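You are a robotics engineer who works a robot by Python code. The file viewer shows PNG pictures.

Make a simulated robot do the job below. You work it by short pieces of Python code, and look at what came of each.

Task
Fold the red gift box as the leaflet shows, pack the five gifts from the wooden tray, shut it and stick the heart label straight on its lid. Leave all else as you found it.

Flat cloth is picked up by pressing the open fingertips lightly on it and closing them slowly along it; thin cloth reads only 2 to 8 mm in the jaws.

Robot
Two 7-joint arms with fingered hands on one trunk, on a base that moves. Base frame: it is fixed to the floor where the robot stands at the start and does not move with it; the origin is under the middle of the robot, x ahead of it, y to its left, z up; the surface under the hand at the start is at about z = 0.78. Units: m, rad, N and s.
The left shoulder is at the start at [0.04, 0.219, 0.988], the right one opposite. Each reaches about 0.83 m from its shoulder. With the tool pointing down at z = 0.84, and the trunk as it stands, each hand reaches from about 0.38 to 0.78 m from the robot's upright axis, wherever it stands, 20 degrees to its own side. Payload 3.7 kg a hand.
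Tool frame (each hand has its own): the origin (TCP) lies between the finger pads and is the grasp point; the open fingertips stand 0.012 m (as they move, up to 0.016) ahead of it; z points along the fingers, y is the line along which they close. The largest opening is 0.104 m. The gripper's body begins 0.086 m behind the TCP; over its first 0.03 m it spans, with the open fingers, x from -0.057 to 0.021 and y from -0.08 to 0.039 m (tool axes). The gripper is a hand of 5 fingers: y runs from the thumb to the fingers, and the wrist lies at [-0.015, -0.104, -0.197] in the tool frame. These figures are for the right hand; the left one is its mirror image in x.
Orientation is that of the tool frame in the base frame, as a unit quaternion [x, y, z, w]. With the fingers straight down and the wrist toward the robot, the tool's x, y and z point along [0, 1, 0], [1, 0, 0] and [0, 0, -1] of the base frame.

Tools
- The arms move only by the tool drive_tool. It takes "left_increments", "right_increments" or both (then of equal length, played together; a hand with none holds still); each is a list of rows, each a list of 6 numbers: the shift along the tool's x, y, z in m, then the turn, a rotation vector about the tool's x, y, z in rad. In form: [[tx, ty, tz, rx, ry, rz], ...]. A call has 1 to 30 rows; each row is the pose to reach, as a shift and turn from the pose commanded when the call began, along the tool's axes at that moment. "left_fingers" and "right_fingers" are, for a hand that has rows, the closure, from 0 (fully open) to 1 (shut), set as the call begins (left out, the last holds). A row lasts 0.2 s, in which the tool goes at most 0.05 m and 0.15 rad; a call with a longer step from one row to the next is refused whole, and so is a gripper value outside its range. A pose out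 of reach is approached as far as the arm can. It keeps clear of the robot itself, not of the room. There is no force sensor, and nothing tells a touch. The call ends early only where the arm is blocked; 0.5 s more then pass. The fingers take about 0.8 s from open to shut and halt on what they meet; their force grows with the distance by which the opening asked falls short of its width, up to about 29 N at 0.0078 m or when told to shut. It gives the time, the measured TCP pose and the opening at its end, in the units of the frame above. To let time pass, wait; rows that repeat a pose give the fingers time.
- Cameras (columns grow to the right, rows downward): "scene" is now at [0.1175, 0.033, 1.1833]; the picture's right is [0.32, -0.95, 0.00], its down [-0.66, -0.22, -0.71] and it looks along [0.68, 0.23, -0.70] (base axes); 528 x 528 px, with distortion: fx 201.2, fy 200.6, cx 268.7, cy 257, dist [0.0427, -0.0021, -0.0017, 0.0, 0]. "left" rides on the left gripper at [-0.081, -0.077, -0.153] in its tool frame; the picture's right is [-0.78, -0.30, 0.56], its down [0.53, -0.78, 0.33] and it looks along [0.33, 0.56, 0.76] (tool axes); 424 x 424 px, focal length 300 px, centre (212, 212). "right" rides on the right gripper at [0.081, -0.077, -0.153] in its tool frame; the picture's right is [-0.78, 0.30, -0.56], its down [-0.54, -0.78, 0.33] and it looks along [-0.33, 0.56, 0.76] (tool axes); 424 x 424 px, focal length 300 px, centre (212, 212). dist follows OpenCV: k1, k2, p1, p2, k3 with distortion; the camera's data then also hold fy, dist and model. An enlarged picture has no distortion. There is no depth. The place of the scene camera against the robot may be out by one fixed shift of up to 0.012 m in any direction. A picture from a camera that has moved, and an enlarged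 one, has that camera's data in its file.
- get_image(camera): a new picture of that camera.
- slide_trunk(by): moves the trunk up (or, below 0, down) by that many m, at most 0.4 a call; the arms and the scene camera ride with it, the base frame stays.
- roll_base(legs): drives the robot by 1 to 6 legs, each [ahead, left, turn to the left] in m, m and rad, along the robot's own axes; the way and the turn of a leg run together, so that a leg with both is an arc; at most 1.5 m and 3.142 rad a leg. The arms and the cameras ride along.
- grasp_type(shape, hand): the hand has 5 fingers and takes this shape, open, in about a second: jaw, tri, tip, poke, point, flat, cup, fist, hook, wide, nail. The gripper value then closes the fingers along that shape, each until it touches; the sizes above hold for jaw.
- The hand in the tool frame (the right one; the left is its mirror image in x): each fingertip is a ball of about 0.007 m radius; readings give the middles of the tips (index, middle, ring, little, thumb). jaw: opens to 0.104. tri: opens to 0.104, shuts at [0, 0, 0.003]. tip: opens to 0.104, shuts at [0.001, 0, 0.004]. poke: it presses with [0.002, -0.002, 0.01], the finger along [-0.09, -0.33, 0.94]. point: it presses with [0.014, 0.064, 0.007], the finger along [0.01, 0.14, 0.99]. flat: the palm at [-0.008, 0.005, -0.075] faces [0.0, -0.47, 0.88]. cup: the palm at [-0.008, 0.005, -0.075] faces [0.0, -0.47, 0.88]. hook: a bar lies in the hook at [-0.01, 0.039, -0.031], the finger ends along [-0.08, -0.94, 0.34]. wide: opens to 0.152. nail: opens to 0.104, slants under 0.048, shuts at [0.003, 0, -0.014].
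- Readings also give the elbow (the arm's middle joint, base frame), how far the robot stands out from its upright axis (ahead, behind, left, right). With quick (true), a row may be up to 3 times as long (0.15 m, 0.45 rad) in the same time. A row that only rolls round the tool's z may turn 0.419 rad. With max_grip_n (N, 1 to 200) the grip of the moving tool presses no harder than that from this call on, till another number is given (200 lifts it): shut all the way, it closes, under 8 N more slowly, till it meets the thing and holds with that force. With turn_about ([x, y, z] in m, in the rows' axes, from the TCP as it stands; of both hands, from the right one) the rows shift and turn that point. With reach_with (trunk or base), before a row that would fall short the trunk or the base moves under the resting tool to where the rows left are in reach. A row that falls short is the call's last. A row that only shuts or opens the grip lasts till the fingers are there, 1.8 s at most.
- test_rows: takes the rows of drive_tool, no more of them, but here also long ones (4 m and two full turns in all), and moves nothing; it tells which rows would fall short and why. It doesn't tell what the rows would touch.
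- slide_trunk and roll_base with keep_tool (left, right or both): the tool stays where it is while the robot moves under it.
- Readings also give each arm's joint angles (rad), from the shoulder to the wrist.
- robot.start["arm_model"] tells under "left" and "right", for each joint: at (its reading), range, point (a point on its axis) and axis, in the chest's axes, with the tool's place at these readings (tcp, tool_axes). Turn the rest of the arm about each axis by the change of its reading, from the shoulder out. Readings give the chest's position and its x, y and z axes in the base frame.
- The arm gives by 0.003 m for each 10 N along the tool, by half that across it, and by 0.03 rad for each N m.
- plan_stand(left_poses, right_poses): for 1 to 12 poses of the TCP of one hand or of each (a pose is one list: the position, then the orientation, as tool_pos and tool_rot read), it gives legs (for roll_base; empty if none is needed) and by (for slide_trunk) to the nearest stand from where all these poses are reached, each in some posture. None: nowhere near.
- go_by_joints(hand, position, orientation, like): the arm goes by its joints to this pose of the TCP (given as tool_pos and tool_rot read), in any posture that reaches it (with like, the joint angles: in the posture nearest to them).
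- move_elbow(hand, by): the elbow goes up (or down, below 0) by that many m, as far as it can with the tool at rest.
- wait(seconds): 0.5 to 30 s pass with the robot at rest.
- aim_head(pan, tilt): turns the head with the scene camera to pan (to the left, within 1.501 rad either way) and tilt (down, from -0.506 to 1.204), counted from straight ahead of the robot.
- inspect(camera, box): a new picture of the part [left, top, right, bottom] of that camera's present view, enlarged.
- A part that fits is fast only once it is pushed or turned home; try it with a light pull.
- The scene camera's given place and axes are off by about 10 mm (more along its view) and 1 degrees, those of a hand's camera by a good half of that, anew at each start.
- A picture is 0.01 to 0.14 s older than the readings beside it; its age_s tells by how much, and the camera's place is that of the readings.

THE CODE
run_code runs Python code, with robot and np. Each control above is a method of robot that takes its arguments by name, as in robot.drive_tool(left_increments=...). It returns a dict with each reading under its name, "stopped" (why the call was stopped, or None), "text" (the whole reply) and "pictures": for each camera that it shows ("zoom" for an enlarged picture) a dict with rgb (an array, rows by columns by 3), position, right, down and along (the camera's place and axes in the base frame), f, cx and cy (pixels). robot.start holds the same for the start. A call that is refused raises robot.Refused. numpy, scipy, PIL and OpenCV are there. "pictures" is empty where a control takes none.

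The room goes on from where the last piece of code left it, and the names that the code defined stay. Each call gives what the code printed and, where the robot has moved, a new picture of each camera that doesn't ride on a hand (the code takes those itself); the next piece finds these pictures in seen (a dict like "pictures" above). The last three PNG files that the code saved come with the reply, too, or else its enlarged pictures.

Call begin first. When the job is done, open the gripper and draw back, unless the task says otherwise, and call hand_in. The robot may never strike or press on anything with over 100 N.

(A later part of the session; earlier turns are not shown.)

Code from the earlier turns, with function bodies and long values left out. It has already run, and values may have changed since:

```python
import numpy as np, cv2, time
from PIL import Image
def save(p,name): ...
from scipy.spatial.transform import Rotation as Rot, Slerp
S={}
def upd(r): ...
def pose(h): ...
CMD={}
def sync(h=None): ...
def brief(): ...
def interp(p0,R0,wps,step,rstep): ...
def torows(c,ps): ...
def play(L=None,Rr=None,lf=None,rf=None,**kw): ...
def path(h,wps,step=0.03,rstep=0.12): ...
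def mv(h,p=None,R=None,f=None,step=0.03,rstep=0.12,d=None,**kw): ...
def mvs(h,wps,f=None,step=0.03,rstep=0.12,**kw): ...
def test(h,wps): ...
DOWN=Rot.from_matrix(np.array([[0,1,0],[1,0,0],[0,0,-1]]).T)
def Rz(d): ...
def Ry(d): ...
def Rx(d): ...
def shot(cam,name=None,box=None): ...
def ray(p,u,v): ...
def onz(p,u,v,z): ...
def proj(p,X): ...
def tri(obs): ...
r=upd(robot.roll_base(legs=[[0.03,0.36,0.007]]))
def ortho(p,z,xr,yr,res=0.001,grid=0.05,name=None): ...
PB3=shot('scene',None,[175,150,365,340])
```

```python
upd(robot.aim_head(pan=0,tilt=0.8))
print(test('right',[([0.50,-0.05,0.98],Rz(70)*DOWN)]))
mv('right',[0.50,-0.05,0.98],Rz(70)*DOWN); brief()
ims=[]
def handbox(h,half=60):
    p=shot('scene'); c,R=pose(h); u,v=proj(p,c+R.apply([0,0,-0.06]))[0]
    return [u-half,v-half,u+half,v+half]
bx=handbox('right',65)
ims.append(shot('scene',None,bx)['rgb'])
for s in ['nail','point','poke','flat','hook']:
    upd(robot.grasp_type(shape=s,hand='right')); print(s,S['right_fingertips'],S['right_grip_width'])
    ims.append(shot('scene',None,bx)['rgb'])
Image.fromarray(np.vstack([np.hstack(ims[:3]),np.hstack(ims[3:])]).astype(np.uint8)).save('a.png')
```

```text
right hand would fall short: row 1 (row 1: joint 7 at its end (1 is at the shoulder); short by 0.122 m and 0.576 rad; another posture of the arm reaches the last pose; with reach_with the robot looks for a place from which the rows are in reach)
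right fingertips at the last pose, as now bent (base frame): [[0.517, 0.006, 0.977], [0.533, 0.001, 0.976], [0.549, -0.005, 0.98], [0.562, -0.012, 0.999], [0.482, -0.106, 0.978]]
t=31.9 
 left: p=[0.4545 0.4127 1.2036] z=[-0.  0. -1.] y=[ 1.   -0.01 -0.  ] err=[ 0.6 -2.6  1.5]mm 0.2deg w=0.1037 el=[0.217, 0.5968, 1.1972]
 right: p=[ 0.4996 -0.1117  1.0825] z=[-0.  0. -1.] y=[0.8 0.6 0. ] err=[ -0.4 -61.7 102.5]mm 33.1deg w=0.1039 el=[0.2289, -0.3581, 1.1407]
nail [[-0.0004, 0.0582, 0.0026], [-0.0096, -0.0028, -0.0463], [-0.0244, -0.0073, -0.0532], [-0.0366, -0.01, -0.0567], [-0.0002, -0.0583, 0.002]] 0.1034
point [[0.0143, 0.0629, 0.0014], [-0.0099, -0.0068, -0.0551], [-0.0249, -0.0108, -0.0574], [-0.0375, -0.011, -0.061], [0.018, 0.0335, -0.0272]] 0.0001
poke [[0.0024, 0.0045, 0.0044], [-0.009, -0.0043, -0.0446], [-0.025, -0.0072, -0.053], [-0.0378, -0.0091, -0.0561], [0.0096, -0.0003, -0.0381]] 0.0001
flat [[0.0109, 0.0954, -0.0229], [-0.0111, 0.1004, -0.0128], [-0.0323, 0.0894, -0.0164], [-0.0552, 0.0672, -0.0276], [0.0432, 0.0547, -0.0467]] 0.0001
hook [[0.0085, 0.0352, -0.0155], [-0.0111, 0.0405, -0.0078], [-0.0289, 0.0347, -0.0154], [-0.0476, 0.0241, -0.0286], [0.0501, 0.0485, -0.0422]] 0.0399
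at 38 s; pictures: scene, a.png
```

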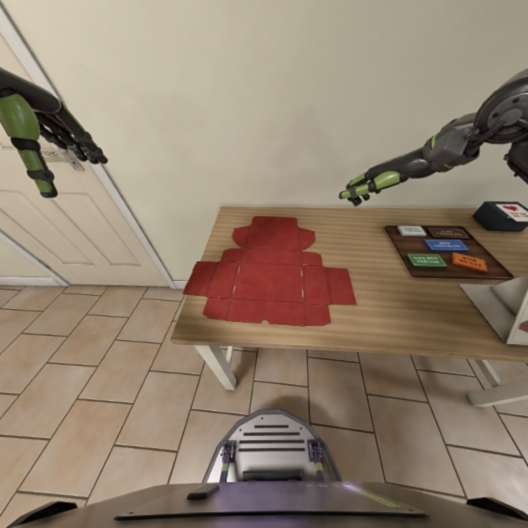

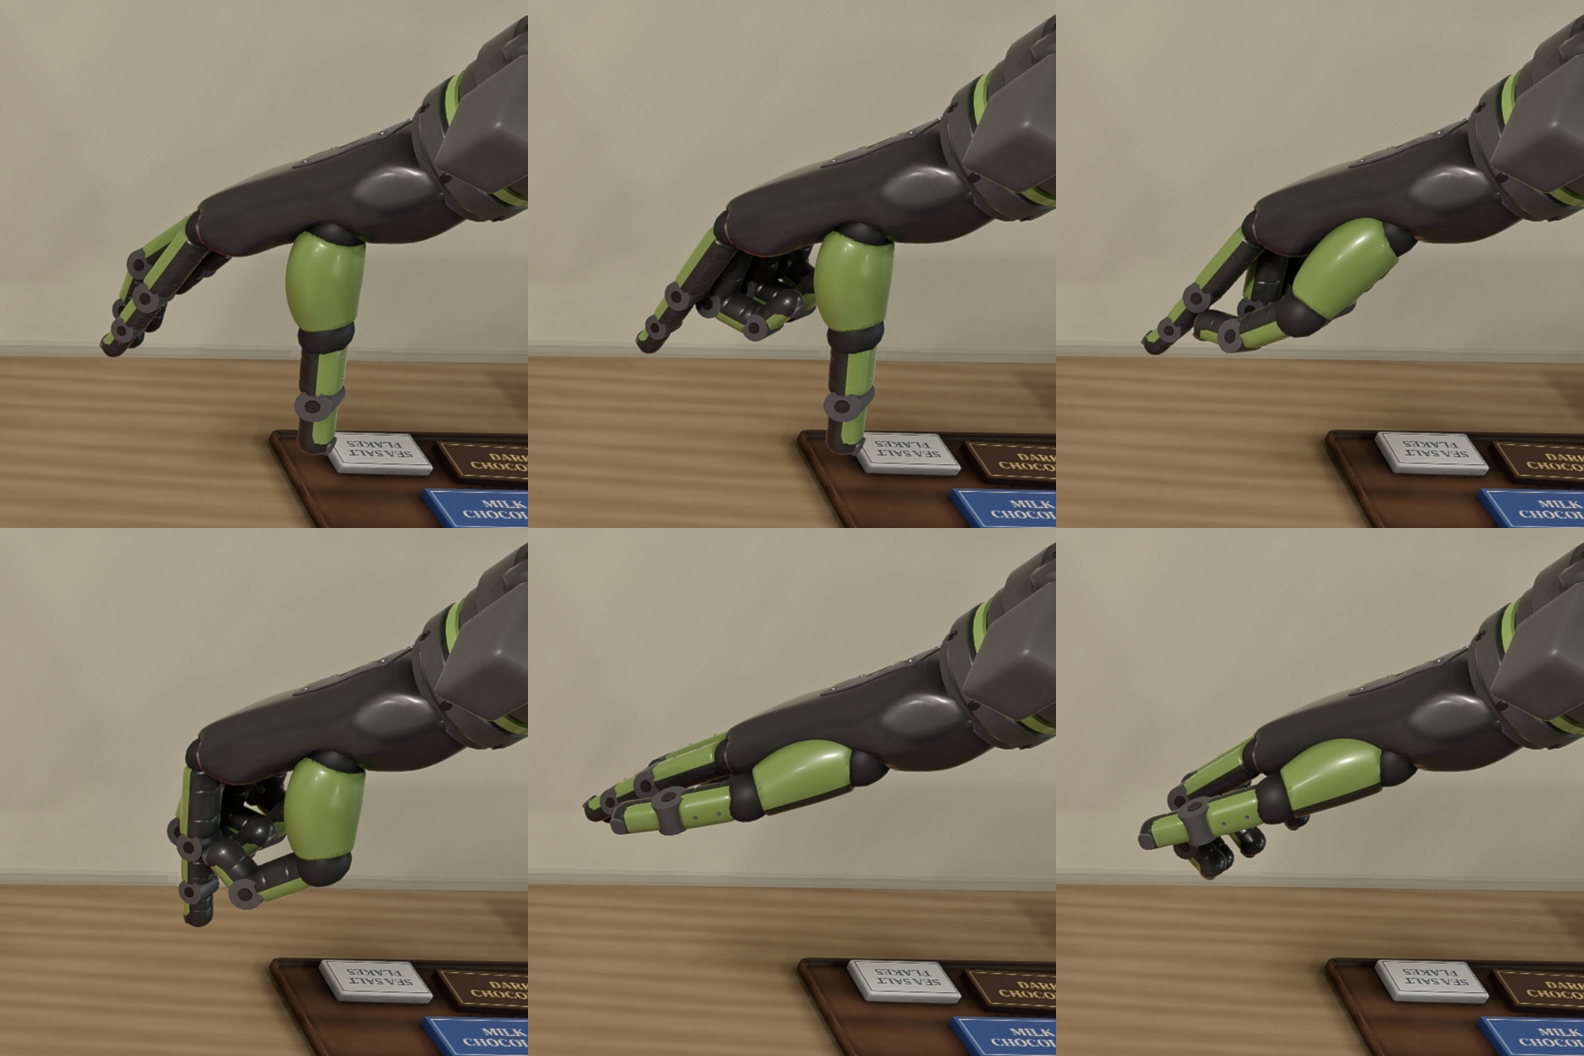

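```python
sync()
AM=robot.start['arm_model']
def _mk(h):
    m=AM[h]; return dict(at=np.array(m['at']),lo=np.array(m['range'])[:,0],hi=np.array(m['range'])[:,1],P=np.array(m['point']),A=np.array([np.array(a)/np.linalg.norm(a) for a in m['axis']]),tcp=np.array(m['tcp']),R=Rot.from_matrix(np.array(m['tool_axes']).T).as_matrix())
KM={h:_mk(h) for h in('left','right')}
def rodr(a,t):
    K=np.array([[0,-a[2],a[1]],[a[2],0,-a[0]],[-a[1],a[0],0]]); return np.eye(3)+np.sin(t)*K+(1-np.cos(t))*K@K
def chest(): return np.array(S['chest position']),np.array(S['chest axes']).T
def fk(h,q,ch=None):
    m=KM[h]; c,Rc=ch or chest(); R=Rc.copy(); t=c.copy(); Ps=[];As=[]
    for i in range(7):
        Ps.append(R@m['P'][i]+t); As.append(R@m['A'][i])
        Ri=rodr(m['A'][i],q[i]-m['at'][i]); ti=m['P'][i]-Ri@m['P'][i]
        t=R@ti+t; R=R@Ri
    return R@m['tcp']+t,R@m['R'],np.array(Ps),np.array(As)
def ik(h,p,R,q0,ch=None,it=60,marg=0.04,center=0.0):
    m=KM[h]; q=np.array(q0,float); Rm=R.as_matrix(); mid=(m['lo']+m['hi'])/2; half=(m['hi']-m['lo'])/2
    for k in range(it):
        pp,RR,Ps,As=fk(h,q,ch)
        e=np.r_[np.array(p)-pp,0.3*cv2.Rodrigues(Rm@RR.T)[0].ravel()]
        if np.linalg.norm(e)<3e-4 and (center==0 or k>it*0.6): break
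        J=np.r_[np.cross(As,pp-Ps).T,0.3*As.T]
        w=np.ones(7)
        for _ in range(2):
            Jw=J*w; Ji=Jw.T@np.linalg.inv(Jw@Jw.T+1e-4*np.eye(6)); dq=w*(Ji@e)
            bad=((q<=m['lo']+marg+1e-6)&(dq<0))|((q>=m['hi']-marg-1e-6)&(dq>0))
            if not bad.any(): break
            w[bad]=0
        if center and k<it*0.6:
            g=-((q-mid)/half)**7*center; dq+=w*(g-Ji@(Jw@g))
        s=np.abs(dq).max()
        if s>0.3: dq*=0.3/s
        q=np.clip(q+dq,m['lo']+marg,m['hi']-marg)
    pp,RR,Ps,As=fk(h,q,ch)
    err=np.linalg.norm(np.r_[np.array(p)-pp,0.3*cv2.Rodrigues(Rm@RR.T)[0].ravel()])
    return q,err,Ps
def qnow(h): return np.array(S[h+'_joint angles'])
def margin(h,q): return float(np.minimum(q-KM[h]['lo'],KM[h]['hi']-q).min())
rng=np.random.default_rng(0)
def iks(h,p,R,n=25,ch=None):
    out=[]
    for i in range(n):
        q0=qnow(h) if i==0 else rng.uniform(KM[h]['lo'],KM[h]['hi'])*0.8
        q,e,Ps=ik(h,p,R,q0,ch,it=80,center=0.5)
        if e<1e-3 and not any(np.abs(q-o[0]).max()<0.4 for o in out): out.append((q,margin(h,q),Ps[3],Ps[5]))
    return sorted(out,key=lambda o:-o[1])
for h in('left','right'):
    pp,RR,Ps,As=fk(h,qnow(h)); print(h,pp,pose(h)[0],np.degrees((Rot.from_matrix(RR).inv()*pose(h)[1]).magnitude()),Ps[3],S[h+'_elbow'],qnow(h))
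print(S['chest position'],S['trunk travel left (down, up)'])
for yaw in(0,45,90):
  for o in iks('right',[0.5,0.05,0.85],Rz(yaw)*DOWN): print(yaw,o[0].round(2),round(o[1],2),o[2].round(2),o[3].round(2))
```

```text
left [0.4518 0.4127 1.2037] [0.4545 0.4127 1.2035] 0.09170623795068084 [0.2164 0.598  1.2004] [0.217, 0.5968, 1.1972] [ 1.871  1.028 -1.016  1.801  1.454 -1.857  0.707]
right [ 0.4997 -0.1121  1.0839] [ 0.4996 -0.1117  1.0826] 0.15267360994461793 [ 0.2315 -0.357   1.1402] [0.2307, -0.3556, 1.1401] [ 1.534  0.979 -1.038  1.77  -1.578  1.426 -3.004]
[0.0059, 0.1187, 1.1368] [-0.375, 0.097]
0 [ 1.36  0.53 -1.62  1.89  0.71 -1.38  1.46] 0.62 [ 0.32 -0.25  1.08] [0.4  0.03 1.05]
0 [ 1.57  0.5  -1.87  1.89 -2.35  1.25 -1.53] 0.51 [ 0.33 -0.24  1.13] [0.4  0.04 1.05]
0 [ 0.57  0.14 -0.62  1.89  0.08 -1.75  0.64] 0.26 [ 0.23 -0.14  0.88] [0.4  0.03 1.05]
45 [ 1.25  0.68 -1.44  1.8   1.08 -0.95  0.4 ] 0.71 [ 0.29 -0.29  1.06] [ 0.44 -0.03  1.05]
45 [ 0.8   0.5  -0.83  1.8   0.87 -1.31  0.12] 0.69 [ 0.26 -0.24  0.95] [ 0.44 -0.03  1.05]
45 [ 1.64  0.64 -1.95  1.8  -1.97  0.64 -2.54] 0.46 [ 0.31 -0.28  1.15] [ 0.44 -0.03  1.05]
45 [ 0.53  0.08 -0.31  1.8  -2.63  1.66  2.86] 0.14 [ 0.22 -0.12  0.87] [ 0.44 -0.03  1.05]
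90 [ 1.15  0.55 -1.2   1.45  1.66 -1.2  -0.83] 0.81 [ 0.3  -0.25  1.03] [ 0.51 -0.05  1.05]
90 [ 1.25  0.57 -1.37  1.45 -1.37  1.1   2.3 ] 0.71 [ 0.31 -0.26  1.05] [ 0.51 -0.05  1.05]
at 38 s; pictures: none, as the robot has not moved
```

```python
def play(L=None,Rr=None,lf=None,rf=None,**kw):
    global LAST
    seq={'left':L,'right':Rr}; seq={k:list(v) for k,v in seq.items() if v}
    n=max(len(v) for v in seq.values())
    for k in seq: seq[k]+= [seq[k][-1]]*(n-len(seq[k]))
    i=0
    while i<n:
        j=min(n,i+30)
        while j>i+1 and any(max((CMD[k][1].inv()*R).magnitude() for p,R in seq[k][i:j])>2.6 for k in seq): j-=1
        a=dict(kw)
        for k in seq: a[k+'_increments']=torows(CMD[k],seq[k][i:j])
        if lf is not None and 'left' in seq: a['left_fingers']=float(lf)
        if rf is not None and 'right' in seq: a['right_fingers']=float(rf)
        r=upd(robot.drive_tool(**a)); LAST=r
        extra=[l for l in r['text'].split('\n') if l.split(':')[0] not in r]
        if extra: print('NOTE:',extra)
        big=any(np.linalg.norm(pose(k)[0]-seq[k][j-1][0])>0.02 or (pose(k)[1].inv()*seq[k][j-1][1]).magnitude()>0.12 for k in seq)
        if r['stopped'] or big or any('short' in l for l in extra):
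            print('STOPPED:',r['stopped'],big); 
            for k in seq: sync(k)
            raise RuntimeError('move ended short')
        for k in seq: CMD[k]=seq[k][j-1]
        i=j
    return True
def gbj(h,p,R,like=None):
    a=dict(hand=h,position=[float(x) for x in p],orientation=[float(x) for x in R.as_quat()])
    if like is not None: a['like']=[float(x) for x in like]
    r=upd(robot.go_by_joints(**a)); print(r['stopped'],[l for l in r['text'].split('\n') if l.split(':')[0] not in r]); sync(h)
def shape(h,s): upd(robot.grasp_type(shape=s,hand=h))
def fing(h,f,n=1,**kw):
    ps=[CMD[h]]*n
    return play(L=ps,lf=f,**kw) if h=='left' else play(Rr=ps,rf=f,**kw)
shape('right','nail')
gbj('right',[0.46,-0.03,1.06],Rz(80)*DOWN,[1.4,0.7,-1.3,1.7,1.6,-1.2,-0.6]); brief(); print(qnow('right'))
upd(robot.aim_head(pan=-0.3,tilt=0.6))
ims=[]
bx=handbox('right',65)
for f in [0,0.3,0.55,0.7,0.85,1.0]:
    fing('right',f); print(f,S['right_fingertips'][0],S['right_fingertips'][4],S['right_grip_width'])
    ims.append(shot('scene',None,bx)['rgb'])
def tile(ims,n=3,name='a.png'):
    ims=[np.asarray(i).astype(np.uint8) for i in ims]; H=max(i.shape[0] for i in ims); W=max(i.shape[1] for i in ims)
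    ims=[np.pad(i,((0,H-i.shape[0]),(0,W-i.shape[1]),(0,0))) for i in ims]
    while len(ims)%n: ims.append(np.zeros_like(ims[0]))
    Image.fromarray(np.vstack([np.hstack(ims[i:i+n]) for i in range(0,len(ims),n)])).save(name)
tile(ims)
```

```text
None []
t=44.1 
 left: p=[0.4546 0.413  1.2034] z=[-0. -0. -1.] y=[ 1.   -0.01 -0.  ] err=[ 0.1  0.3 -0.1]mm 0.1deg w=0.1037 el=[0.2167, 0.5991, 1.1987]
 right: p=[ 0.4609 -0.0294  1.0596] z=[-0. -0. -1.] y=[ 0.17  0.98 -0.  ] err=[0. 0. 0.]mm 0.0deg w=0.1025 el=[0.2683, -0.3255, 1.1375]
[ 1.539  0.834 -1.122  1.707  1.922 -1.426 -0.485]
0 [0.0003, 0.0575, 0.0027] [0.0002, -0.06, 0.0011] 0.1025
0.3 [-0.0003, 0.043, 0.0044] [-0.0001, -0.0436, 0.0031] 0.0716
0.55 [0.0007, 0.0304, -0.0139] [0.0007, -0.0306, -0.014] 0.0463
0.7 [0.002, 0.0238, -0.0135] [0.0021, -0.024, -0.015] 0.0317
0.85 [0.0038, 0.0149, -0.0137] [0.0018, -0.0147, -0.0164] 0.0157
1.0 [0.0042, 0.0045, -0.0127] [0.0022, -0.008, -0.015] 0.0002
at 52 s; pictures: scene, a.png
```

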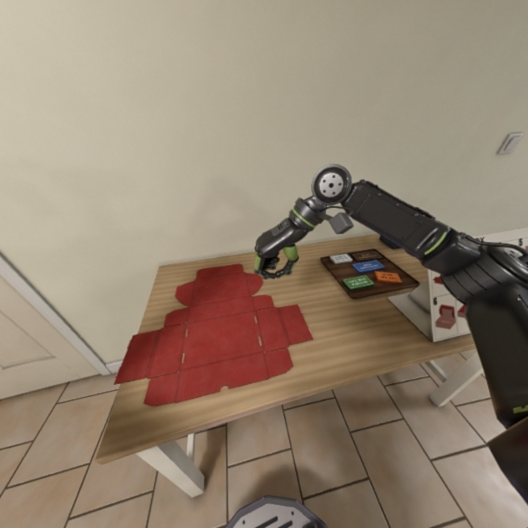

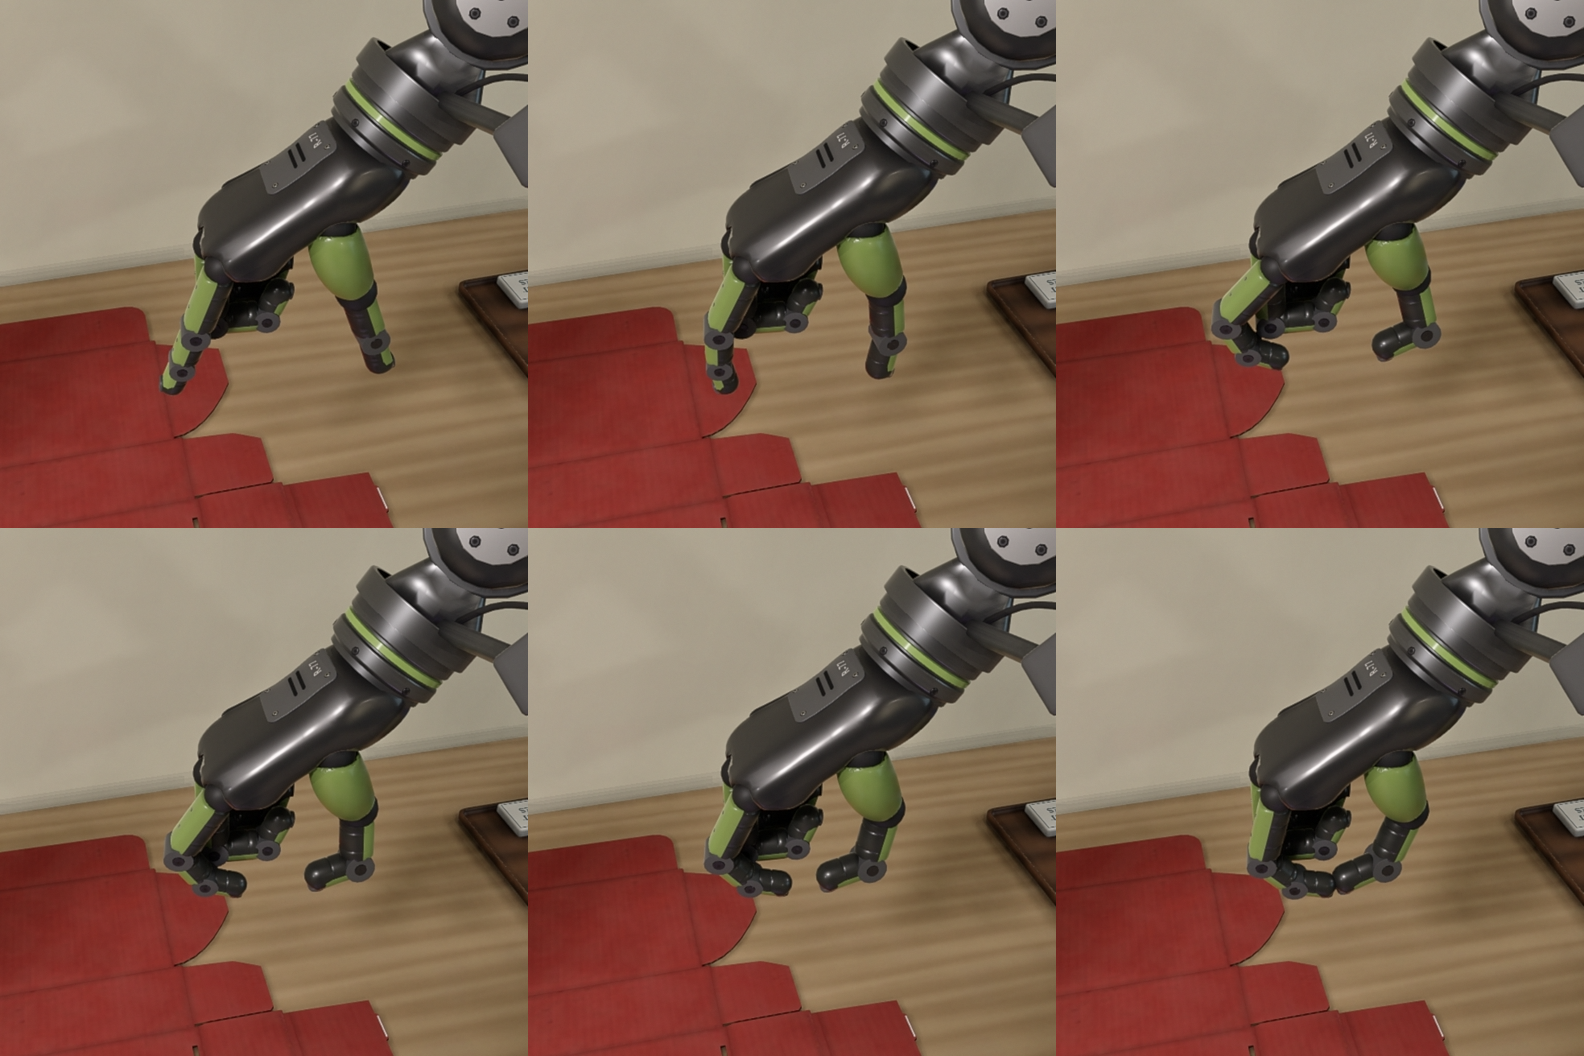

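```python
fing('right',0.56); print(S['right_fingertips'])
def tips(h):
    p,R=pose(h); return p+R.apply(np.array(S[h+'_fingertips']))
p=shot('scene'); T=tips('right'); uv=proj(p,T); print(uv)
m=(uv[0]+uv[4])/2
z=shot('scene',None,[m[0]-30,m[1]-30,m[0]+30,m[1]+30])
def mark(p,X,c=(0,255,255),r=3):
    im=np.ascontiguousarray(p['rgb']).astype(np.uint8).copy()
    for u,v in proj(p,X):
        if abs(u)<5000 and abs(v)<5000: cv2.circle(im,(int(round(u)),int(round(v))),r,c,1)
    return im
h=shot('right'); uv=proj(h,T); m=(uv[0]+uv[4])/2
z2=shot('right',None,[m[0]-80,m[1]-80,m[0]+80,m[1]+80])
tile([mark(z,T),mark(h,T),mark(z2,T)])
```

```text
[[0.0019, 0.0299, -0.014], [-0.0091, -0.0039, -0.0466], [-0.0247, -0.0068, -0.0553], [-0.0362, -0.008, -0.0614], [0.0011, -0.0313, -0.0155]]
[[259.1995 272.6703]
 [273.9299 256.3221]
 [274.1683 248.9879]
 [273.9196 243.9011]
 [286.7169 269.5162]]
at 53 s; pictures: scene, a.png
```

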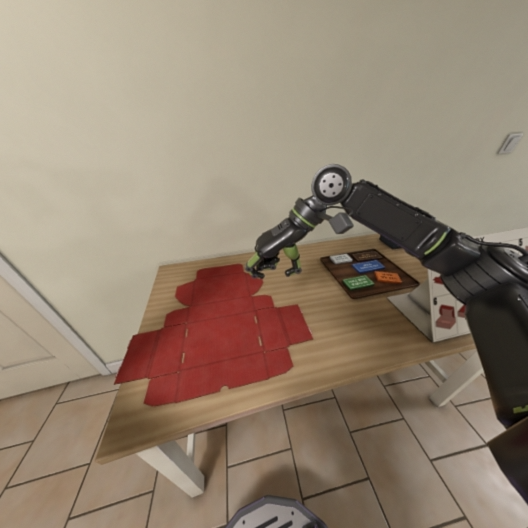

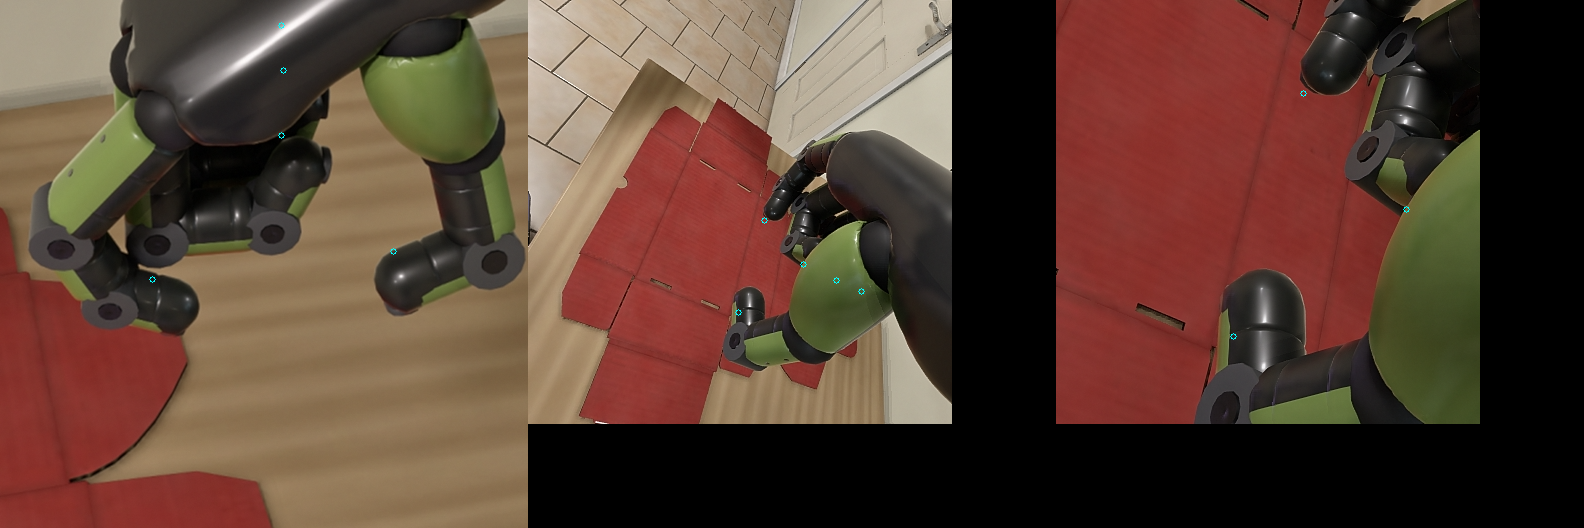

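```python
shape('right','fist'); shape('left','fist')
def simpath(h,ps,q0=None,center=0.3):
    q=qnow(h) if q0 is None else q0; mm=9; 
    for i,(p,R) in enumerate(ps):
        q,e,Ps=ik(h,p,R,q,it=12,center=center)
        if e>2e-3: return False,i,q
        mm=min(mm,margin(h,q))
    return True,round(mm,2),q
VIEWS=[]
def snap(cam):
    p=shot(cam); p['cam']=cam; return p
rp=[([0.50,0.02,1.00],Rz(80)*DOWN),([0.50,-0.02,0.95],Rz(45)*DOWN),([0.46,-0.02,0.97],Rz(10)*DOWN),([0.52,0.0,0.93],Rz(-20)*DOWN),([0.52,0.02,0.96],Rz(20)*Ry(-20)*DOWN),([0.62,0.0,0.96],Rz(100)*Ry(-10)*DOWN),([0.66,0.04,1.0],Rz(110)*DOWN),([0.56,0.08,0.93],Rz(60)*Ry(10)*DOWN)]
print(simpath('right',path('right',rp)))
for p,R in rp:
    mv('right',p,R); upd(robot.wait(seconds=0.5)); VIEWS.append(snap('right'))
mv('right',[0.48,-0.2,1.05],Rz(40)*DOWN)
brief(); tile([v['rgb'] for v in VIEWS],4)
```

```text
(False, 38, array([ 1.5277,  0.1238, -1.0776,  0.1941,  1.902 , -1.6974, -1.63  ]))
STOPPED: None True
Traceback (most recent call last):
  File "code21", line 16, in <module>
    mv('right',p,R); upd(robot.wait(seconds=0.5)); VIEWS.append(snap('right'))
    ~~^^^^^^^^^^^^^
  File "code4", line 50, in mv
    return play(L=ps,lf=f,**kw) if h=='left' else play(Rr=ps,rf=f,**kw)
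                                                  ~~~~^^^^^^^^^^^^^^^^^
  File "code19", line 22, in play
    raise RuntimeError('move ended short')
RuntimeError: move ended short
at 72 s; pictures: scene
```

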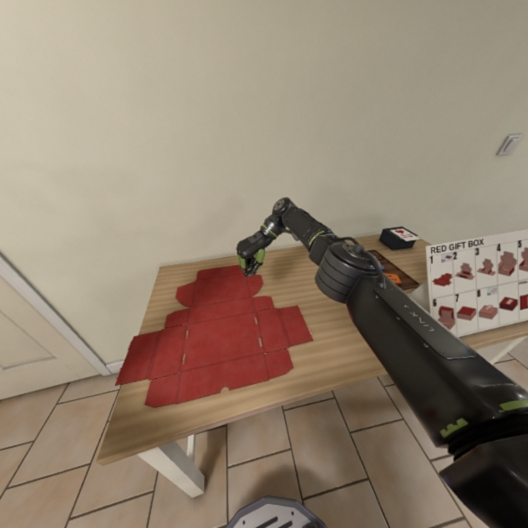

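```python
print(LAST['text'][:600]); print([k for k in LAST if k not in robot.start])
brief()
mv('right',[0.56,0.08,0.93],Rz(60)*Ry(10)*DOWN); upd(robot.wait(seconds=0.5)); VIEWS.append(snap('right'))
mv('right',[0.48,-0.2,1.05],Rz(40)*DOWN)
def MR(R): # mirror an orientation from the right hand to the left
    M=np.diag([1,-1,1.]); return Rot.from_matrix(M@R.as_matrix()@np.diag([-1,1,1.]))
lp=[([0.50,0.22,1.00],Rz(-80)*DOWN),([0.50,0.26,0.95],Rz(-45)*DOWN),([0.46,0.26,0.97],Rz(-10)*DOWN),([0.52,0.24,0.93],Rz(20)*DOWN),([0.52,0.22,0.96],Rz(-20)*Ry(-20)*DOWN),([0.60,0.24,0.96],Rz(-100)*Ry(-10)*DOWN),([0.56,0.16,0.93],Rz(-60)*Ry(10)*DOWN),([0.48,0.44,1.05],Rz(-40)*DOWN)]
ok=simpath('left',path('left',lp)); print(ok)
if ok[0]:
  for p,R in lp:
    mv('left',p,R); upd(robot.wait(seconds=0.5)); VIEWS.append(snap('left'))
brief(); tile([v['rgb'] for v in VIEWS],4)
```

```text
t: 71.7
left_tool_pos: [0.4541, 0.4142, 1.201]
left_tool_rot: [0.71, 0.704, -0.001, 0.0]
left_grip_width: 0.0
left_shape: fist
left_fingertips: [[-0.0061, -0.0064, -0.0581], [0.0102, -0.0075, -0.0589], [0.0243, -0.0103, -0.0628], [0.0361, -0.01, -0.0673], [-0.0199, 0.0185, -0.0203]]
left_joint angles: [1.852, 1.035, -1.004, 1.817, 1.449, -1.855, 0.712]
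left_elbow: [0.2174, 0.5987, 1.2007]
right_tool_pos: [0.6187, 0.0006, 0.9619]
right_tool_rot: [-0.081, 0.993, 0.086, -0.004]
right_grip_width: 0.0961
right_shape: fist
right_fingertips: [[0.005, -0.0049, -0.0582], [-0.0095, -0.0075, -0.0574], [-
['right hand out of reach, approached as far as the arm can', "right joints allow a turn about the tool's z of"]
t=71.7 
 left: p=[0.4541 0.4142 1.201 ] z=[-0. -0. -1.] y=[ 1.   -0.01 -0.  ] err=[-0.4  1.5 -2.5]mm 0.2deg w=0.0 el=[0.2174, 0.5987, 1.2007]
 right: p=[0.6187 0.0006 0.9619] z=[-0.02  0.17 -0.99] y=[-0.16  0.97  0.17] err=[0. 0. 0.]mm 0.0deg w=0.0961 el=[0.3601, -0.1306, 1.1382]
(True, 0.32, array([ 1.5185,  1.2809, -1.1715,  1.7692,  1.7483, -1.2805, -0.1898]))
t=99.2 
 left: p=[0.4788 0.4397 1.05  ] z=[ 0. -0. -1.] y=[ 0.77 -0.64  0.  ] err=[-1.2 -0.3  0. ]mm 0.2deg w=0.0 el=[0.1518, 0.6386, 1.165]
 right: p=[ 0.4801 -0.1995  1.0516] z=[ 0.  0. -1.] y=[0.76 0.65 0.  ] err=[0.1 0.5 1.6]mm 0.3deg w=0.0961 el=[0.1532, -0.4008, 1.1693]
at 99 s; pictures: scene, a.png
```

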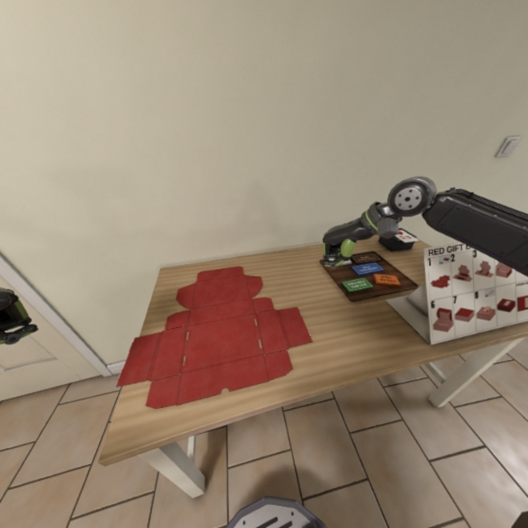

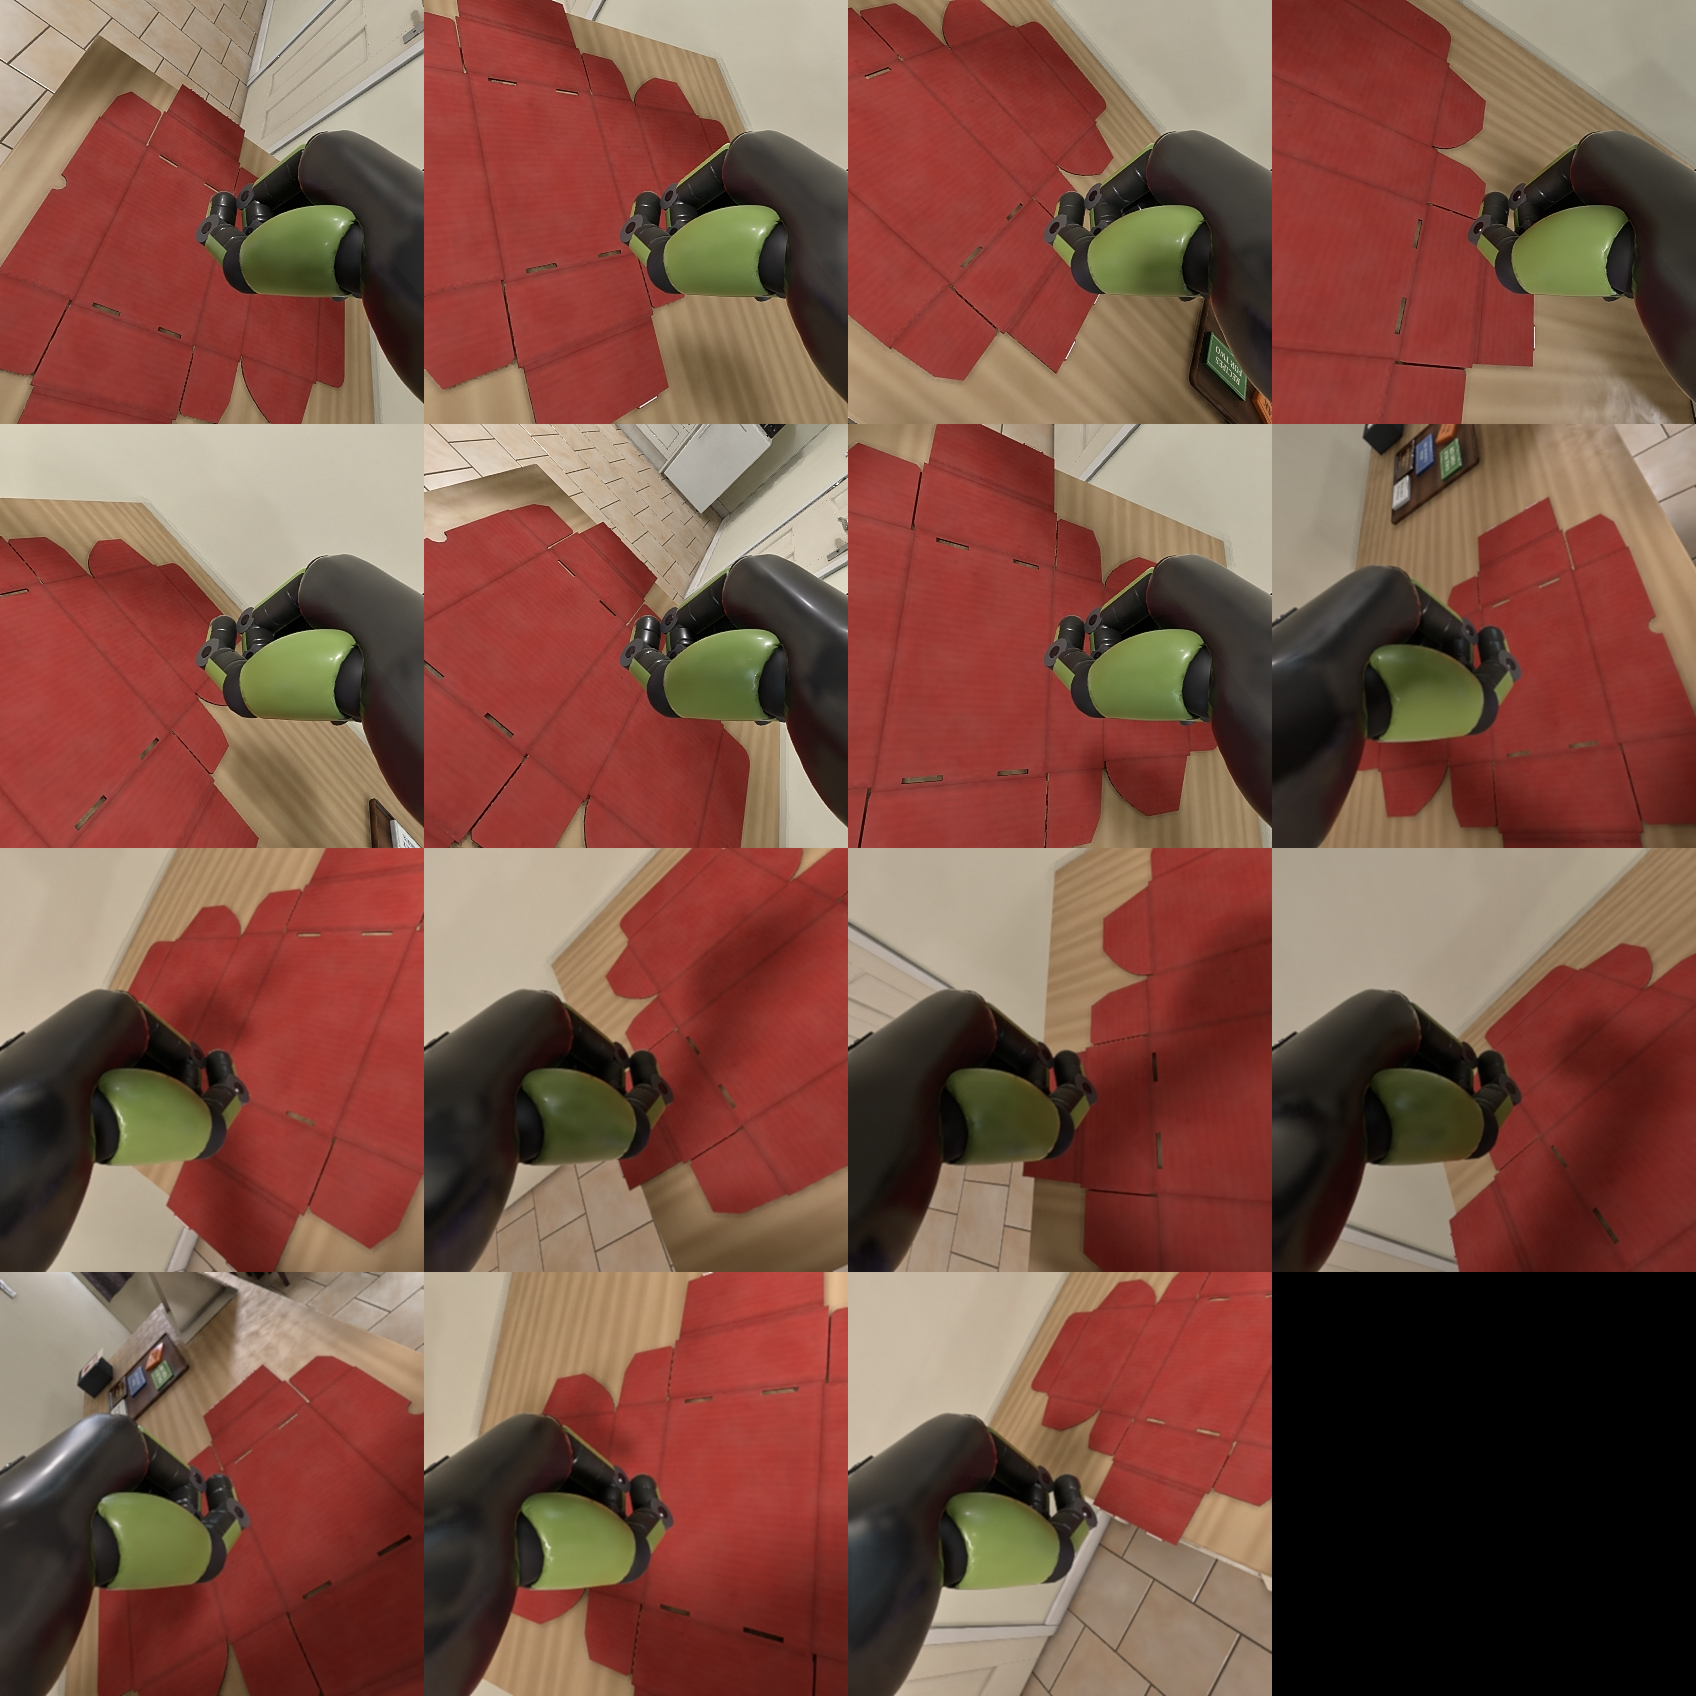

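```python
def scenezoom(X,half=110):
    p=shot('scene'); u,v=proj(p,X)[0]; u=np.clip(u,half,528-half); v=np.clip(v,half,528-half)
    z=shot('scene',None,[u-half,v-half,u+half,v+half]); z['cam']='scene'; return z
for pan,tilt in[(-0.3,0.6),(0.4,0.7),(0,1.1),(0,0.75)]:
    upd(robot.aim_head(pan=pan,tilt=tilt)); VIEWS.append(scenezoom([0.58,0.11,0.78],110))
upd(robot.slide_trunk(by=-0.12)); sync()
for pan,tilt in[(-0.3,0.8),(0.35,0.6),(0,0.8)]:
    upd(robot.aim_head(pan=pan,tilt=tilt)); VIEWS.append(scenezoom([0.58,0.11,0.78],135))
upd(robot.slide_trunk(by=0.12)); sync()
XR=(0.28,0.96);YR=(-0.22,0.46);RES=0.00064
def red(im):
    f=im.astype(np.float32)+4; return cv2.GaussianBlur((f[...,0]-f[...,1])/(f[...,0]+f[...,1]),(0,0),1.0)
ref=VIEWS[-4]
REF=red(ortho(ref,0.783,XR,YR,RES,grid=0))
kp0=[(376,515),(364,643),(723,542),(712,671),(130,449),(112,672),(980,514),(959,741),(311,144),(852,183),(270,359),(235,781),(855,404),(817,829),(522,816),(417,104),(753,127),(240,697),(825,743),(262,445),(850,492),(390,342),(742,368),(440,10),(740,25)]
KP=np.array([[0.92-v*RES,0.46-u*RES,0.783] for u,v in kp0])
def topx(X): return (YR[1]-X[1])/RES,(XR[1]-X[0])/RES
OBS=[]
for vi,v in enumerate(VIEWS):
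    O=red(ortho(v,0.783,XR,YR,RES,grid=0))
    for ki,X in enumerate(KP):
        u,w=[int(round(a)) for a in topx(X)]; t=30; s=28
        if min(u,w)<t+s or max(u,w)>REF.shape[0]-t-s-1: continue
        if (X-v['position'])@v['along']<0.05: continue
        uv=proj(v,X)[0]; n=v['rgb'].shape[0]
        if not(15<uv[0]<n-15 and 15<uv[1]<n-15): continue
        m=cv2.matchTemplate(O[w-t-s:w+t+s+1,u-t-s:u+t+s+1],REF[w-t:w+t+1,u-t:u+t+1],cv2.TM_CCOEFF_NORMED)
        _,mx,_,(a,b)=cv2.minMaxLoc(m)
        if mx>0.8 and 0<a<2*s and 0<b<2*s:
            da=0.5*(m[b,a-1]-m[b,a+1])/(m[b,a-1]-2*mx+m[b,a+1]); db=0.5*(m[b-1,a]-m[b+1,a])/(m[b-1,a]-2*mx+m[b+1,a])
            Xo=np.array([XR[1]-(w+b+db-s)*RES,YR[1]-(u+a+da-s)*RES,0.783])
            OBS.append((vi,ki,*proj(v,Xo)[0]))
print(len(OBS),[sum(o[0]==i for o in OBS) for i in range(len(VIEWS))])
import pickle; pickle.dump((VIEWS,OBS,KP),open('cal.pkl','wb'))
```

```text
311 [6, 5, 6, 7, 6, 2, 6, 18, 12, 11, 9, 11, 12, 12, 15, 24, 25, 25, 25, 25, 24, 25]
at 112 s; pictures: scene, 164_zoom.png, 167_zoom.png, 170_zoom.png
```

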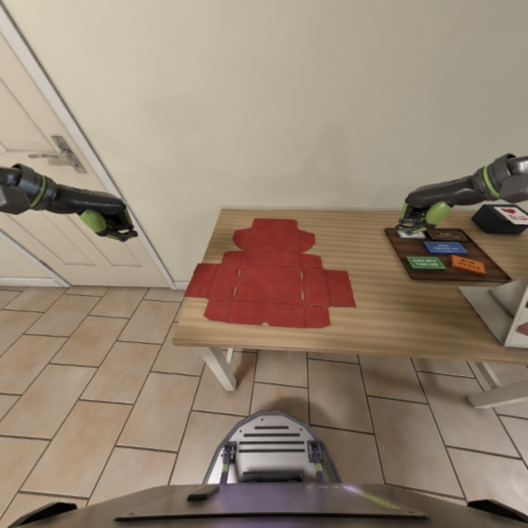

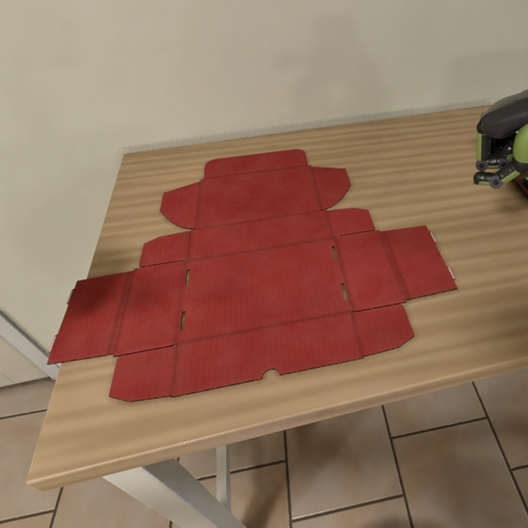

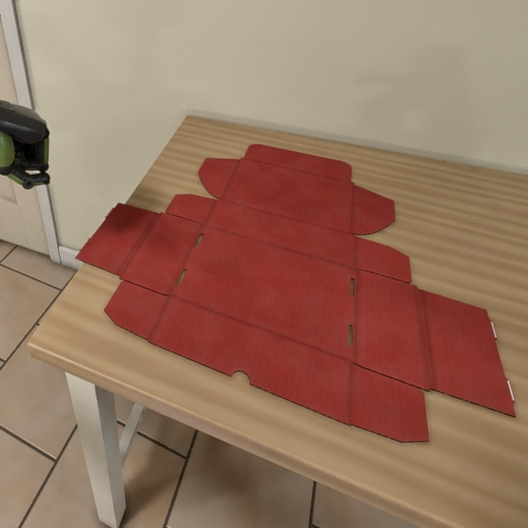

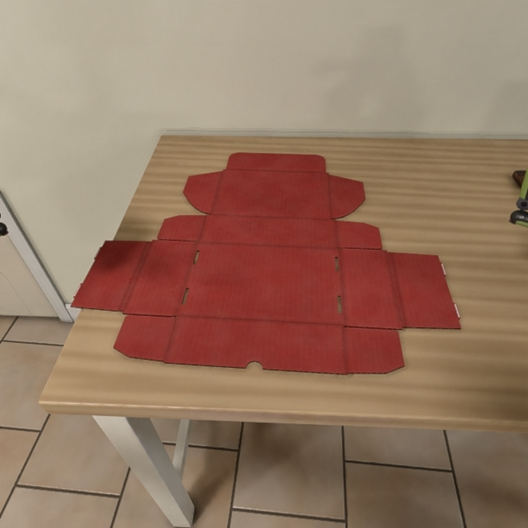

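```python
from scipy.optimize import least_squares
def corr(p,c,sh=None):
    q=dict(p); M=np.array([p['right'],p['down'],p['along']],float).T
    U,_,Vt=np.linalg.svd(M); M=U@Vt
    q['position']=np.array(p['position'])+M@c[:3]+(sh if (sh is not None and p['cam']=='scene') else 0)
    M2=M@Rot.from_rotvec(c[3:6]).as_matrix(); q['right'],q['down'],q['along']=M2.T
    return q
ci={'left':0,'right':1,'scene':2}
nK=len(KP); nV=len(VIEWS)
OB=np.array(OBS)
def resid(x,pri=True):
    C=x[:18].reshape(3,6); sh=x[18:21]; z0=x[21]; X=x[22:22+3*nK].reshape(nK,3); dv=x[22+3*nK:].reshape(nV,6)
    out=[]
    for vi,v in enumerate(VIEWS):
        o=OB[OB[:,0]==vi]
        if len(o)==0: continue
        q=corr(v,C[ci[v['cam']]]+dv[vi],sh)
        out.append(((proj(q,X[o[:,1].astype(int)])-o[:,2:])/0.8).ravel())
    if pri:
        out+=[(C[:,:3]/0.008).ravel(),(C[:,3:]/0.017).ravel(),sh/0.006,(X[:,2]-z0)/0.001,((X[:,:2]-KP[:,:2])/0.05).ravel(),(dv[:,:3]/0.001).ravel(),(dv[:,3:]/0.002).ravel()]
    return np.concatenate(out)
x0=np.r_[np.zeros(21),0.783,KP.ravel(),np.zeros(6*nV)]
sol=least_squares(resid,x0,loss='soft_l1',x_scale=0.003,max_nfev=30)
x=sol.x; print('rms px',np.sqrt(np.mean(resid(x,False)**2))*0.8,'before',np.sqrt(np.mean(resid(x0,False)**2))*0.8)
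CAL=x[:18].reshape(3,6).copy(); SH=x[18:21].copy(); print(CAL,SH,'z0',x[21]); print(x[22:22+3*nK].reshape(nK,3))
cov=np.linalg.inv(sol.jac.T@sol.jac); print(np.sqrt(np.diag(cov))[:25])
print(np.abs(x[22+3*nK:].reshape(nV,6)).max(0))
```

```text
rms px 1.004385570203658 before 4.239477220821928
[[-0.0044  0.0033  0.0105  0.0098 -0.      0.0013]
 [-0.0089  0.0102  0.0042  0.0045  0.0085  0.0081]
 [-0.0055 -0.0041 -0.0123 -0.0085 -0.0027  0.0141]] [ 0.0079 -0.0066  0.0026] z0 0.7828045124605074
[[ 0.5979  0.2238  0.7827]
 [ 0.5144  0.2324  0.7828]
 [ 0.5764 -0.0023  0.7825]
 [ 0.4933  0.0055  0.7828]
 [ 0.643   0.3846  0.7831]
 [ 0.4987  0.3982  0.7826]
 [ 0.5911 -0.1681  0.7832]
 [ 0.4449 -0.1544  0.7826]
 [ 0.8381  0.2638  0.7829]
 [ 0.8054 -0.0865  0.7831]
 [ 0.6996  0.2921  0.7828]
 [ 0.4258  0.3179  0.7831]
 [ 0.6629 -0.0879  0.7836]
 [ 0.3898 -0.062   0.7828]
 [ 0.4005  0.1299  0.7831]
 [ 0.8632  0.1945  0.7827]
 [ 0.8427 -0.0231  0.7828]
 [ 0.4809  0.3141  0.7827]
 [ 0.4452 -0.0675  0.7827]
 [ 0.6454  0.2979  0.782 ]
 [ 0.6068 -0.0845  0.783 ]
 [ 0.7099  0.2134  0.7825]
 [ 0.6886 -0.0153  0.7823]
 [ 0.922   0.1788  0.7827]
 [ 0.9076 -0.0147  0.783 ]]
[0.0016 0.0013 0.0019 0.0026 0.0026 0.0027 0.0026 0.002  0.002  0.0049 0.0063 0.0035 0.002  0.0024 0.0026 0.0019 0.0028 0.0024 0.0026 0.0027 0.0037 0.0023
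 0.0009 0.0008 0.0024]
[0.0008 0.0009 0.0005 0.0012 0.0009 0.0013]
at 112 s; pictures: none, as the robot has not moved
```

```python
KP=x[22:22+3*nK].reshape(nK,3).copy()
def cc(v): return corr(v,CAL[ci[v['cam']]],SH)
def red(im):
    f=im.astype(np.float32)+25; return cv2.GaussianBlur((f[...,0]-f[...,1])/(f[...,0]+f[...,1]),(0,0),1.5)
REF=red(ortho(cc(ref),0.7828,XR,YR,RES,grid=0))
OBS=[]
for vi,v0 in enumerate(VIEWS):
    v=cc(v0); O=red(ortho(v,0.7828,XR,YR,RES,grid=0))
    for ki,X in enumerate(KP):
        u,w=[int(round(a)) for a in topx(X)]; t=30; s=8
        if min(u,w)<t+s or max(u,w)>REF.shape[0]-t-s-1: continue
        if (X-v['position'])@v['along']<0.05: continue
        uv=proj(v,X)[0]; n=v['rgb'].shape[0]
        if not(20<uv[0]<n-20 and 20<uv[1]<n-20): continue
        m=cv2.matchTemplate(O[w-t-s:w+t+s+1,u-t-s:u+t+s+1],REF[w-t:w+t+1,u-t:u+t+1],cv2.TM_CCOEFF_NORMED)
        _,mx,_,(a,b)=cv2.minMaxLoc(m)
        if mx>0.8 and 0<a<2*s and 0<b<2*s:
            da=0.5*(m[b,a-1]-m[b,a+1])/(m[b,a-1]-2*mx+m[b,a+1]); db=0.5*(m[b-1,a]-m[b+1,a])/(m[b-1,a]-2*mx+m[b+1,a])
            Xo=np.array([XR[1]-(w+b+db-s)*RES,YR[1]-(u+a+da-s)*RES,0.7828])
            OBS.append((vi,ki,*proj(v,Xo)[0]))
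print(len(OBS),[sum(o[0]==i for o in OBS) for i in range(len(VIEWS))]); OB=np.array(OBS)
sol=least_squares(resid,x,loss='soft_l1',x_scale=0.003,max_nfev=30)
x=sol.x; print('rms px',np.sqrt(np.mean(resid(x,False)**2))*0.8)
CAL=x[:18].reshape(3,6).copy(); SH=x[18:21].copy(); print(CAL,SH,'z0',x[21])
def shot(cam,name=None,box=None):
    if box is None: p=robot.get_image(camera=cam)['pictures'][cam]
    else: p=robot.inspect(camera=cam,box=[int(b) for b in box])['pictures']['zoom']
    p['cam']=cam; p=cc(p)
    if name: save(p,name)
    return p
ortho(cc(ref),0.7828,(0.28,0.98),(-0.24,0.46),res=0.0005,name='a.png');
```

```text
320 [8, 8, 8, 8, 7, 4, 12, 17, 12, 11, 9, 9, 9, 10, 15, 24, 25, 25, 25, 25, 24, 25]
rms px 0.22860071224223655
[[-0.0051  0.004   0.0101  0.0115  0.0013  0.0001]
 [-0.0046  0.0063  0.0046 -0.0063 -0.0038  0.0061]
 [-0.0055 -0.004  -0.0123 -0.008  -0.002   0.0139]] [ 0.0067 -0.0061  0.0037] z0 0.7831089092506774
at 112 s; pictures: a.png
```

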